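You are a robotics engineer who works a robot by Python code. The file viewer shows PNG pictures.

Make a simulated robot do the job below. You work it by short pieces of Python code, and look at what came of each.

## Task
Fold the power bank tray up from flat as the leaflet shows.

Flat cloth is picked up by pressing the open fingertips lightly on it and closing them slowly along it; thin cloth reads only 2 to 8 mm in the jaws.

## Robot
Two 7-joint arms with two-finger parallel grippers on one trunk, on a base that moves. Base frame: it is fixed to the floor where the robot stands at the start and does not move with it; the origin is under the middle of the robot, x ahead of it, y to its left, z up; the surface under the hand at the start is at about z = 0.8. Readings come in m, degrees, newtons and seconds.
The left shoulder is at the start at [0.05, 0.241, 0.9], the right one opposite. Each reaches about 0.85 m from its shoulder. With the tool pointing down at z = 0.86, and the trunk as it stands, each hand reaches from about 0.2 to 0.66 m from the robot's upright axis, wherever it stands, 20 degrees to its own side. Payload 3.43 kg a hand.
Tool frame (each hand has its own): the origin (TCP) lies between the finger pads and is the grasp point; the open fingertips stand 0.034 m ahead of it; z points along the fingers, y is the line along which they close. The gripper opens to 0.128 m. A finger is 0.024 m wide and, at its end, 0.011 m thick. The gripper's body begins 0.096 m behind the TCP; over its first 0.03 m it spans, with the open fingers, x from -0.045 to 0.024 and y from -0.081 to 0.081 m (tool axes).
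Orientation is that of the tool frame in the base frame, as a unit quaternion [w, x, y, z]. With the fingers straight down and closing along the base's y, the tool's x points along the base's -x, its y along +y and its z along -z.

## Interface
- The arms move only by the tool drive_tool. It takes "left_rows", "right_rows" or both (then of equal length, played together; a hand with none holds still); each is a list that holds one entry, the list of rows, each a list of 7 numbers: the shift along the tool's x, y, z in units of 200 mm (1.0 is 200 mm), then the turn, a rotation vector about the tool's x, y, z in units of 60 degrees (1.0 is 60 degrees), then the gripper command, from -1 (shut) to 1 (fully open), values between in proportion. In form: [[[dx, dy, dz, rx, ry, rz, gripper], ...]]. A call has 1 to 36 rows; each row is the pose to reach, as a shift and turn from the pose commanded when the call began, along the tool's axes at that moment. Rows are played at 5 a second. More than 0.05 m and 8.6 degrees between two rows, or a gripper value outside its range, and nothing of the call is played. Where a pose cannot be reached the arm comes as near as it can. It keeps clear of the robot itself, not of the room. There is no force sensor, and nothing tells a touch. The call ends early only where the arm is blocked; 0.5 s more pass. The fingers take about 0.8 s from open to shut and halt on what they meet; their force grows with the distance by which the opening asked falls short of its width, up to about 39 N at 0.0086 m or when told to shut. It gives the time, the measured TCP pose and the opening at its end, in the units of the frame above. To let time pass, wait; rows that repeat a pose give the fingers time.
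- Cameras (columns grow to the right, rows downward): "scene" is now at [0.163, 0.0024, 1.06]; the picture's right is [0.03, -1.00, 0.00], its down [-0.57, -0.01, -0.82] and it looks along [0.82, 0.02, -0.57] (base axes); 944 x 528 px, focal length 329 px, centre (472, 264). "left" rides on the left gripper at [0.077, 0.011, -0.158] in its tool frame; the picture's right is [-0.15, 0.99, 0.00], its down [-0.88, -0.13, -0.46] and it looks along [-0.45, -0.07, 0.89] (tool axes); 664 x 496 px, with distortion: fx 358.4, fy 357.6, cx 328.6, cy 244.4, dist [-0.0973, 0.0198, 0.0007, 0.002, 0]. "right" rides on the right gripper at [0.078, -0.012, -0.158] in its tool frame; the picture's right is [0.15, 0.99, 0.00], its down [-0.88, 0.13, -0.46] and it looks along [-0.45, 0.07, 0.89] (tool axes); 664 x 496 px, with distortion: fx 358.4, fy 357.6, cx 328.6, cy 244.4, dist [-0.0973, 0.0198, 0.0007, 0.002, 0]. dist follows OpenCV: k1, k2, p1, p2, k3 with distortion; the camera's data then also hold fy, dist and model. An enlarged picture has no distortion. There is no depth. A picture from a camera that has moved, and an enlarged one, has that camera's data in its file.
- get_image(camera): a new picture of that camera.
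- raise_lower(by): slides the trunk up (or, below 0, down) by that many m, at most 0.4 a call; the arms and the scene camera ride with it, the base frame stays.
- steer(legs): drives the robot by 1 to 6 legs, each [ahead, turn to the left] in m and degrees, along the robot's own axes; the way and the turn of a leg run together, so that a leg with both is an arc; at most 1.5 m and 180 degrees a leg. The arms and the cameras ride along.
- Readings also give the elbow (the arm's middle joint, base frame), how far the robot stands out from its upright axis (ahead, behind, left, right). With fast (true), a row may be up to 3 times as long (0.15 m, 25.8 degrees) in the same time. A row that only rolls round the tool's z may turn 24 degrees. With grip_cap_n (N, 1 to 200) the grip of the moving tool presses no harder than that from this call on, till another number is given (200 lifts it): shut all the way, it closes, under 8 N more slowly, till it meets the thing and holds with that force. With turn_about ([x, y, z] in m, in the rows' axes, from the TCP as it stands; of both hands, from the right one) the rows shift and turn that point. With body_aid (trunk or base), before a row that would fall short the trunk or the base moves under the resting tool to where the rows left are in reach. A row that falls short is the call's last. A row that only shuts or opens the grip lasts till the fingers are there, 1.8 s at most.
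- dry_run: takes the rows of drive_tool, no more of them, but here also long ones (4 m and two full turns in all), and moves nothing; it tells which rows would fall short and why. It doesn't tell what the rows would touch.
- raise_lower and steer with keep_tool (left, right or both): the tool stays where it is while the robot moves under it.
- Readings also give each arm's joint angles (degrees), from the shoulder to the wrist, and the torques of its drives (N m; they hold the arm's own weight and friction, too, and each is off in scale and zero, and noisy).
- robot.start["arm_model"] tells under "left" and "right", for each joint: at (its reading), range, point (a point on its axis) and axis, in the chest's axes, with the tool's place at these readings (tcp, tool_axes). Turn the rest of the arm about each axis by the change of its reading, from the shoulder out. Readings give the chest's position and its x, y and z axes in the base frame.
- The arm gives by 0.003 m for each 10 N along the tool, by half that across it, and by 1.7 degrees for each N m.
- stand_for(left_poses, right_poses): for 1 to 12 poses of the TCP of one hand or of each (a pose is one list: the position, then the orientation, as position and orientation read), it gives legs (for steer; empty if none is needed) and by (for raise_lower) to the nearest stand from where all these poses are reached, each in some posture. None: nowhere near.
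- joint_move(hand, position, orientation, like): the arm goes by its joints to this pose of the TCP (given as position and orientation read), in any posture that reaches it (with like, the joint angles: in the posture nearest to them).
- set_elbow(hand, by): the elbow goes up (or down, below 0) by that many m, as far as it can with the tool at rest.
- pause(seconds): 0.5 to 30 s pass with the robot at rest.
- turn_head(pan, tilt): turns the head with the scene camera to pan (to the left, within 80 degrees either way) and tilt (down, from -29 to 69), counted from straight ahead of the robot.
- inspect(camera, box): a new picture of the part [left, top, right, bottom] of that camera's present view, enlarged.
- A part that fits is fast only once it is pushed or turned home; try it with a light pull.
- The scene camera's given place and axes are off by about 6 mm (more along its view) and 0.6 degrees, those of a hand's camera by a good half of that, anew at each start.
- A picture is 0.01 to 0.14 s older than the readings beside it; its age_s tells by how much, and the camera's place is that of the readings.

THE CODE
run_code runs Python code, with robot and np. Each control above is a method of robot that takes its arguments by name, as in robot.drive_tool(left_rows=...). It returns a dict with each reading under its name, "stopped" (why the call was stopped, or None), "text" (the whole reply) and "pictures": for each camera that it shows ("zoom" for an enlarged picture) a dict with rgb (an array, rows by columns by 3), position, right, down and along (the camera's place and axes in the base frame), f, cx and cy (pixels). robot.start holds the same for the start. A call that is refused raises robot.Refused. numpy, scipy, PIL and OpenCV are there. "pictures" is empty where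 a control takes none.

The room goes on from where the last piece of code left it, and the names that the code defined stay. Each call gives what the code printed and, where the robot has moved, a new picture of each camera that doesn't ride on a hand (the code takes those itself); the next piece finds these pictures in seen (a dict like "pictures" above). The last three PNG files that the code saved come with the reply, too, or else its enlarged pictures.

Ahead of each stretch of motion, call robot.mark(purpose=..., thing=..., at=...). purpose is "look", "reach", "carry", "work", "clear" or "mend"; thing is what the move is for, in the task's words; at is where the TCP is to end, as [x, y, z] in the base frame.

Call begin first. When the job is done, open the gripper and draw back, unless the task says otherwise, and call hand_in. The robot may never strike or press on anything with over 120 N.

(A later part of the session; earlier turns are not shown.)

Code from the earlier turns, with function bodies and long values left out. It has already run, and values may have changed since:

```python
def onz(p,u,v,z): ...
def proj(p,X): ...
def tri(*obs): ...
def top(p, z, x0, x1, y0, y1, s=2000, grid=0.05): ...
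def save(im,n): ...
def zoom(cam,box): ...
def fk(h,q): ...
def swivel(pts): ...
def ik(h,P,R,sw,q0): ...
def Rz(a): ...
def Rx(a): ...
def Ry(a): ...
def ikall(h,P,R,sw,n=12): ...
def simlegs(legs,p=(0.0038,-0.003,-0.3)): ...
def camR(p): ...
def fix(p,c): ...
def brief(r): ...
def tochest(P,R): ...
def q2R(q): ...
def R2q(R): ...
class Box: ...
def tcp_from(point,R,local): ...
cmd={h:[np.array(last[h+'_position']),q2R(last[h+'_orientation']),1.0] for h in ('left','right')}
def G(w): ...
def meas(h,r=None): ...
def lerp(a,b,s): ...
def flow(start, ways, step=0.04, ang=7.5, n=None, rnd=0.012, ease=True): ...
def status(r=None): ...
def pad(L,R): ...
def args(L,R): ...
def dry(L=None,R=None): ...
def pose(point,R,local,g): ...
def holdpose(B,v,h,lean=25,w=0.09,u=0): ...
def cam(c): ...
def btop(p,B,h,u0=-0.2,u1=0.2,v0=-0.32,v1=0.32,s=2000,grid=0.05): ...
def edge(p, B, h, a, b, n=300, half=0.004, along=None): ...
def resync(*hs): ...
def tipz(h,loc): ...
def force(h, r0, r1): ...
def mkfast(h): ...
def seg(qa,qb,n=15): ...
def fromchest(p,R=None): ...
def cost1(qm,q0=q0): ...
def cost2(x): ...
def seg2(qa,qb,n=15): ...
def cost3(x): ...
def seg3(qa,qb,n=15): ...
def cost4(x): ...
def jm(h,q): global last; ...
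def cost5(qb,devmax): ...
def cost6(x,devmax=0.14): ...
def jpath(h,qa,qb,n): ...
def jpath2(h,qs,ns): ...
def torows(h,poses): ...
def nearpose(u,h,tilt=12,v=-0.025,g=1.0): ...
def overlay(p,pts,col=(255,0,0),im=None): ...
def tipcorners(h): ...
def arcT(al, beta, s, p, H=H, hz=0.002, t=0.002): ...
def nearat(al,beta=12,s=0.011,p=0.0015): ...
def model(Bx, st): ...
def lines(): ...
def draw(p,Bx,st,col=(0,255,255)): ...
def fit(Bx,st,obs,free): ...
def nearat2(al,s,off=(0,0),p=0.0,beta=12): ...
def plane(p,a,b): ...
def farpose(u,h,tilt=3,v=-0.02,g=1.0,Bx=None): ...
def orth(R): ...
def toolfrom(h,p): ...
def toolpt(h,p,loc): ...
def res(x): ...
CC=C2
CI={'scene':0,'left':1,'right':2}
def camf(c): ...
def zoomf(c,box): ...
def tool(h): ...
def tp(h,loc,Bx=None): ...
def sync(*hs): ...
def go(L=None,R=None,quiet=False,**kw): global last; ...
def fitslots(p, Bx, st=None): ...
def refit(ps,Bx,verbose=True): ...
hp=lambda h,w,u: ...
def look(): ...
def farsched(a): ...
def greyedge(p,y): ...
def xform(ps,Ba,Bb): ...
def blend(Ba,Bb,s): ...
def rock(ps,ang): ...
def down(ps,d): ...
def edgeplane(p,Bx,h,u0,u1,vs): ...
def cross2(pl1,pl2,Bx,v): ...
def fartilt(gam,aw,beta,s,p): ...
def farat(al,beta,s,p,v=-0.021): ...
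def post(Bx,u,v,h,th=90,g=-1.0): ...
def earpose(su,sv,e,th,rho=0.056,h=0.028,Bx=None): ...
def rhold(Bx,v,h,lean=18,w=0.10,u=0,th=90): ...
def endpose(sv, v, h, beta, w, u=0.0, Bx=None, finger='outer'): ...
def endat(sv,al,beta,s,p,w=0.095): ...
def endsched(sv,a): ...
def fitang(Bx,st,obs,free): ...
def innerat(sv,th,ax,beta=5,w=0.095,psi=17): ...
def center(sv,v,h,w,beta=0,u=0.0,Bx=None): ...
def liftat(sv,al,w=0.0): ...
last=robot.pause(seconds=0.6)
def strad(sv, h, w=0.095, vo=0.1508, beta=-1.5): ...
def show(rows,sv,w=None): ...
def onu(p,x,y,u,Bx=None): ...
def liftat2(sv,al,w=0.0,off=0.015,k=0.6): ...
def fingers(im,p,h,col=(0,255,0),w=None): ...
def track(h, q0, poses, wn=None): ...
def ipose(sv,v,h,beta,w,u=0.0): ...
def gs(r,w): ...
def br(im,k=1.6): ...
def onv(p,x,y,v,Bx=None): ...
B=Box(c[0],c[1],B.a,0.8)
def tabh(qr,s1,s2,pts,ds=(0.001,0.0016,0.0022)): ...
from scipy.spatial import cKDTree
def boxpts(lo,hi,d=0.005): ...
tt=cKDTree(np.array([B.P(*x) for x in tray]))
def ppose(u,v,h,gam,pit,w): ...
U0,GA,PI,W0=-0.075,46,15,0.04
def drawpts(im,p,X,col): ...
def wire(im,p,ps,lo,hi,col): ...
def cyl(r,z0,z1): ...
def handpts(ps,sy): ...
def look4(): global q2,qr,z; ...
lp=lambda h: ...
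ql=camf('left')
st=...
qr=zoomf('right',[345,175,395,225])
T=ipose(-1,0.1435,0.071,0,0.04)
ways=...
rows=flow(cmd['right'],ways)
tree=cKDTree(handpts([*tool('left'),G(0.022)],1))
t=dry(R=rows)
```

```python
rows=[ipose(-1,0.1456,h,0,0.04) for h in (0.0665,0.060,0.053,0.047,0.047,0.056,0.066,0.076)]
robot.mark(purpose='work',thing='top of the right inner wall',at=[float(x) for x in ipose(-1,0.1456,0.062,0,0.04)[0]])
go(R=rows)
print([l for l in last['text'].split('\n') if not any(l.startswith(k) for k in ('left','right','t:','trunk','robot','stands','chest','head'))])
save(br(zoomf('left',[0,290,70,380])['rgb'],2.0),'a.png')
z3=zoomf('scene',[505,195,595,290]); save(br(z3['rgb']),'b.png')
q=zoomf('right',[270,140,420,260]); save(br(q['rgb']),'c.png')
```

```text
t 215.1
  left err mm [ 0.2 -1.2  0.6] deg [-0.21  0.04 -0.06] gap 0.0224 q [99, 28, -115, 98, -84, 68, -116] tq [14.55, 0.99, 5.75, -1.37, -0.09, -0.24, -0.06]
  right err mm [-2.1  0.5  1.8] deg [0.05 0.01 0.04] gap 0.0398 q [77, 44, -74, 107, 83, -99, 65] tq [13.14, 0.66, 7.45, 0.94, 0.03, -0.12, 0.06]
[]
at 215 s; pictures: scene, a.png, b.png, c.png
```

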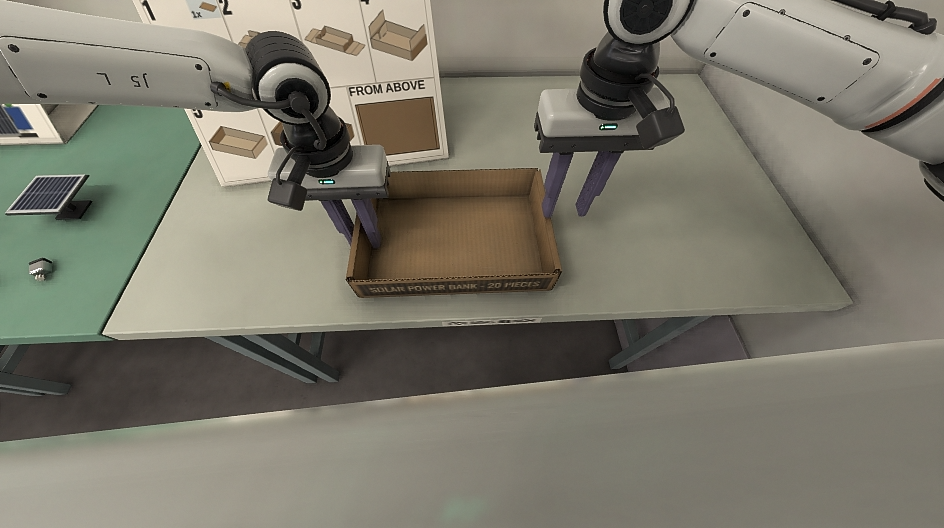

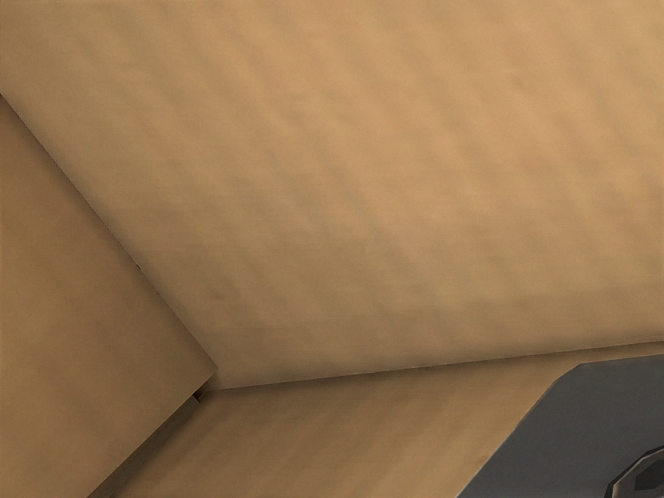

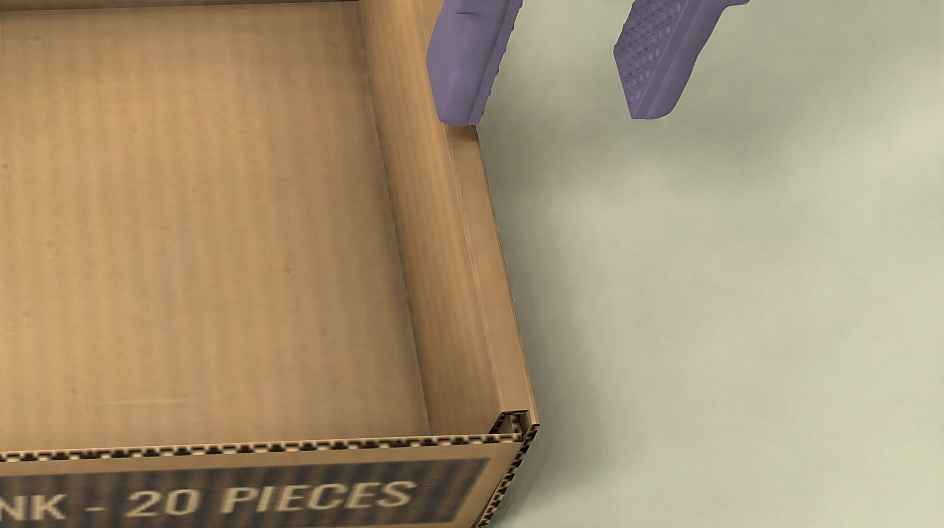

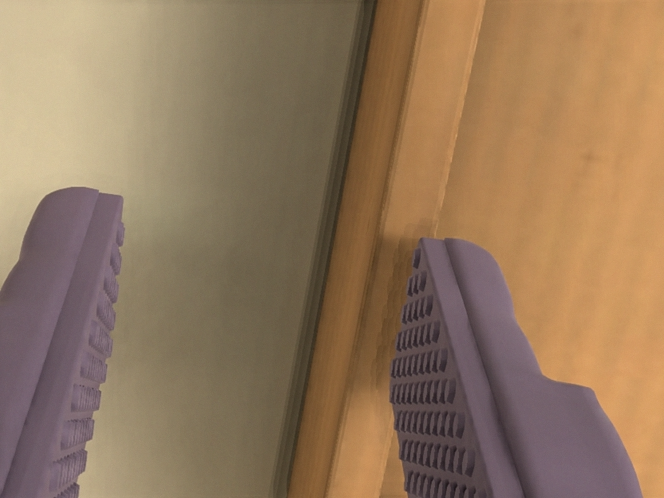

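```python
Lw=[center(1,0.1442,0.035,0.05),center(1,0.1442,0.085,0.08),center(1,0.175,0.135,0.115),center(1,0.215,0.17,0.128)]
Rw=[center(-1,0.172,0.10,0.07),center(-1,0.19,0.14,0.11),center(-1,0.205,0.17,0.128)]
Lr=flow(cmd['left'],Lw,n=8); Rr_=flow(cmd['right'],Rw,n=8)
for a,b in zip(Lr,Rr_): print(round(tt.query(handpts(a,1))[0].min(),3),round(tt.query(handpts(b,-1))[0].min(),3))
t=dry(L=Lr,R=Rr_); print(t)
if 'every row' in t:
    robot.mark(purpose='clear',thing='power bank tray',at=[float(x) for x in Rr_[-1][0]])
    go(L=Lr,R=Rr_)
    print(last['right_elbow'],last['stands out'])
    robot.pause(seconds=3)
    p=zoomf('scene',[315,150,595,315]); save(br(p['rgb'],1.2),'a.png')
    ql=camf('left'); save(ql['rgb'],'b.png')
    qr=camf('right'); save(qr['rgb'],'c.png')
```

```text
0.01 0.017
0.021 0.029
0.031 0.042
0.045 0.056
0.064 0.071
0.082 0.087
0.096 0.099
0.103 0.105
every row is in reach
t 217.2
  left err mm [ 0.7 -1.3  2.4] deg [-0.05  0.23  0.08] gap 0.1258 q [116, 40, -109, 99, -70, 86, -128] tq [14.16, -0.41, 5.83, -2.36, -0.13, -0.05, -0.05]
  right err mm [-3.3  1.6  0.3] deg [-0.01  0.1   0.02] gap 0.1277 q [92, 49, -76, 106, 96, -105, 61] tq [12.06, -0.13, 7.33, -0.19, -0.03, -0.07, 0.07]
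[0.4402, -0.2894, 1.1635] [0.512, 0.28, 0.495, 0.53]
at 220 s; pictures: scene, a.png, b.png, c.png
```

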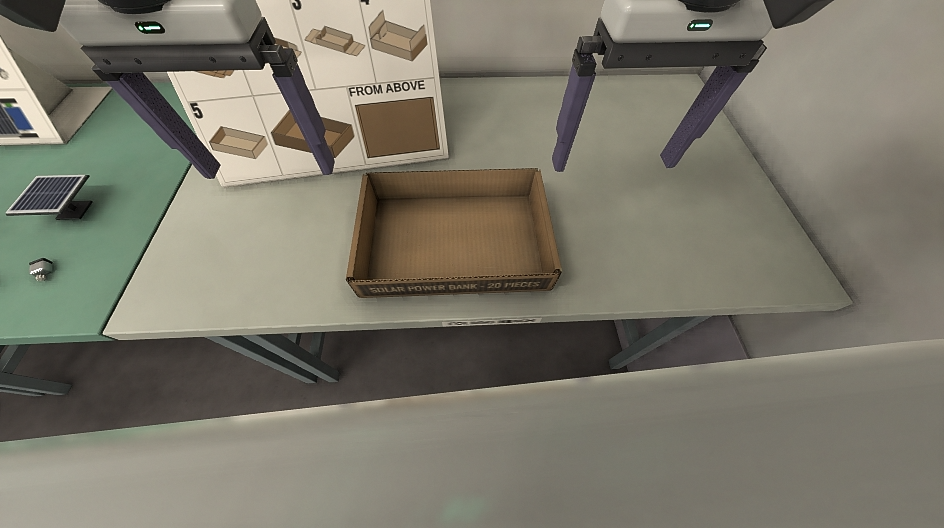

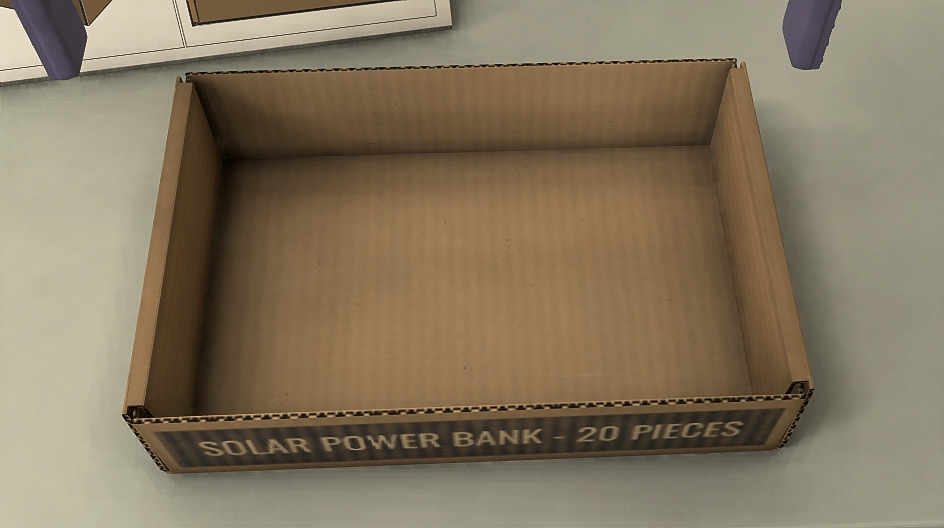

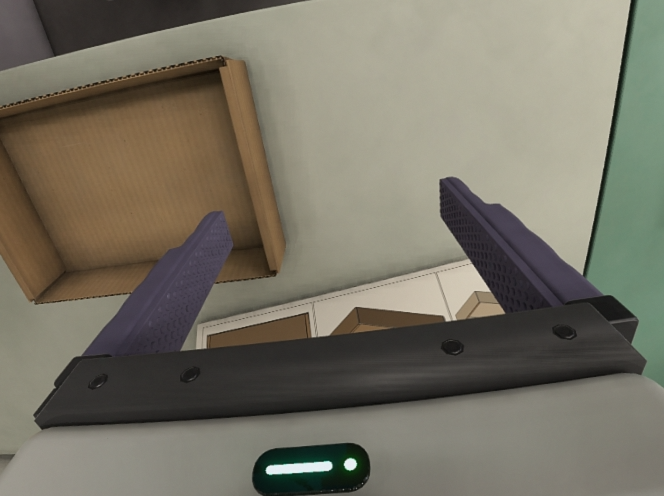

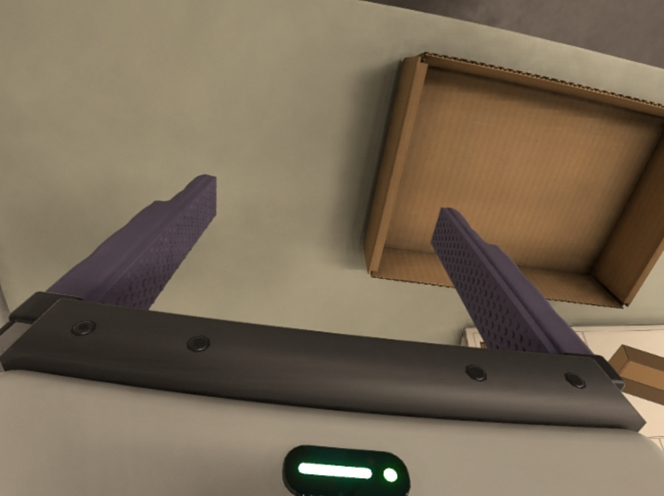

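```python
a=zoomf('right',[580,130,664,290]); b=zoomf('left',[0,120,90,290])
save(np.hstack([br(a['rgb'],1.8),br(b['rgb'],1.5)]),'a.png')
for nm,(x,y) in (('near L',(133,421)),('near R',(806,396)),('far L',(187,75)),('far R',(735,62))):
    print(nm,np.round(B.inv(onz(p,x,y,0.8+0.0625)),4))
for nm,(x,y) in (('end L near',(124,415)),('end R near',(814,390)),('end L far',(177,78)),('end R far',(745,64))):
    print(nm,np.round(B.inv(onz(p,x,y,0.8+0.0625)),4))
s0=robot.start['pictures']['scene']
save(s0['rgb'],'b.png')
sc=camf('scene'); print('leaflet foot now',np.round(onz(sc,448,158,0.8),3),np.round(onz(sc,222,186,0.8),3))
save(zoomf('scene',[130,0,460,190])['rgb'],'c.png')
```

```text
near L [-0.0988  0.1434  0.0625]
near R [-0.1002 -0.1439  0.0625]
far L [0.1014 0.1421 0.0625]
far R [ 0.099  -0.1433  0.0625]
end L near [-0.0957  0.1475  0.0625]
end R near [-0.0974 -0.1479  0.0625]
end L far [0.0995 0.147  0.0625]
end R far [ 0.0974 -0.1483  0.0625]
leaflet foot now [0.837 0.136 0.8  ] [0.813 0.558 0.8  ]
at 220 s; pictures: a.png, b.png, c.png
```

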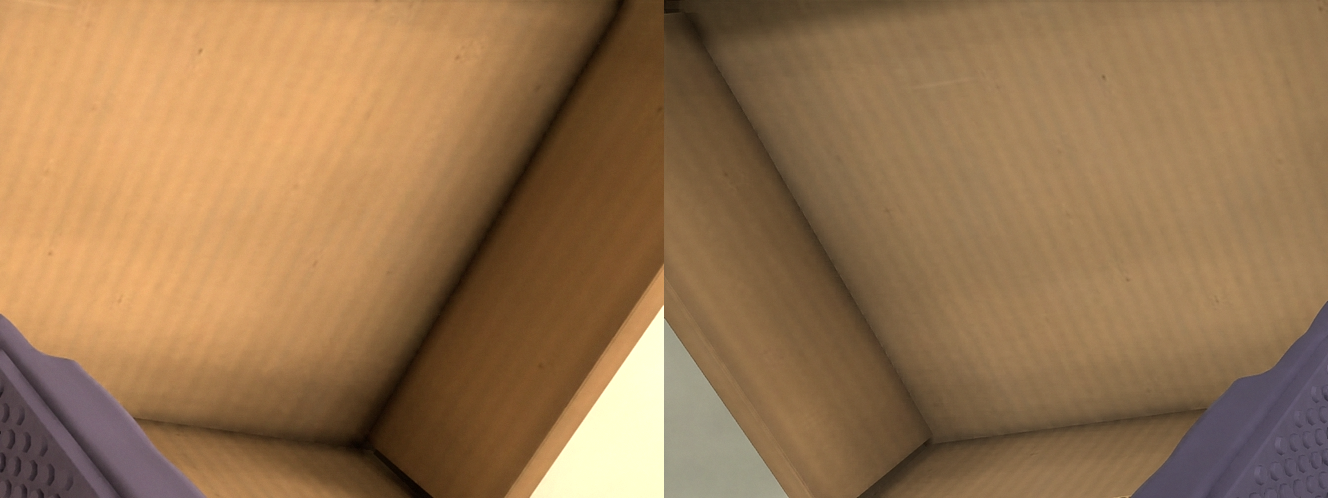

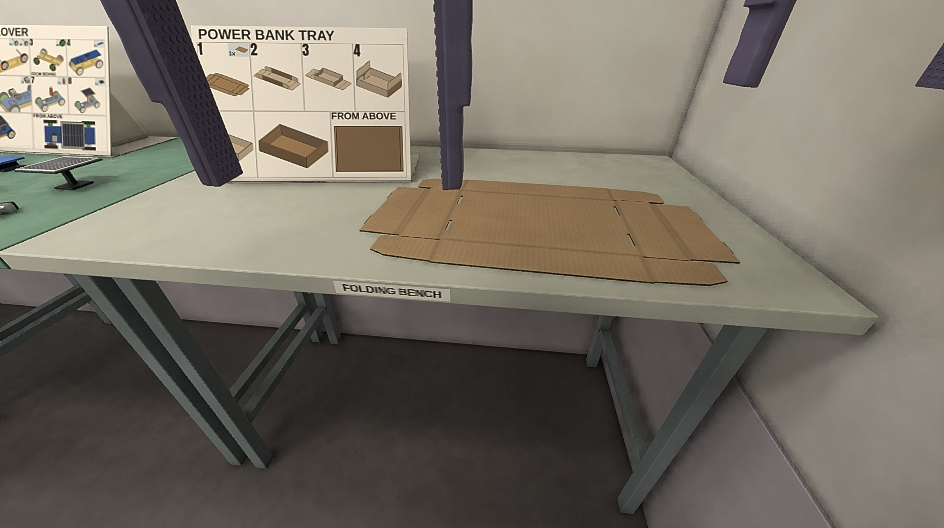

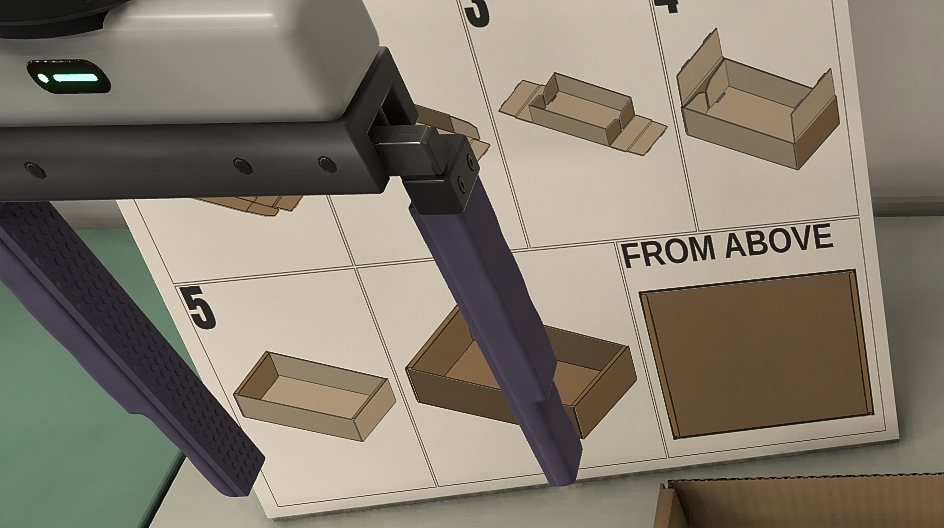

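```python
s0f=fix(s0,CC[CI['scene']])
c0=np.mean([onz(s0f,*xy,0.803) for xy in ((461,199),(447,226),(617,211),(632,240))],axis=0)
print('blank centre at start',np.round(c0,3),'now',B.c,'moved',np.linalg.norm(c0[:2]-B.c[:2]))
print('leaflet foot right corner at start',np.round(onz(s0f,411,180,0.8),3))
```

```text
blank centre at start [ 0.671 -0.104  0.803] now [0.6363 0.1437 0.8   ] moved 0.2501610248990372
leaflet foot right corner at start [0.842 0.137 0.8  ]
at 220 s; pictures: none, as the robot has not moved
```

Request:
hand_in()

```text
Handed in.
```

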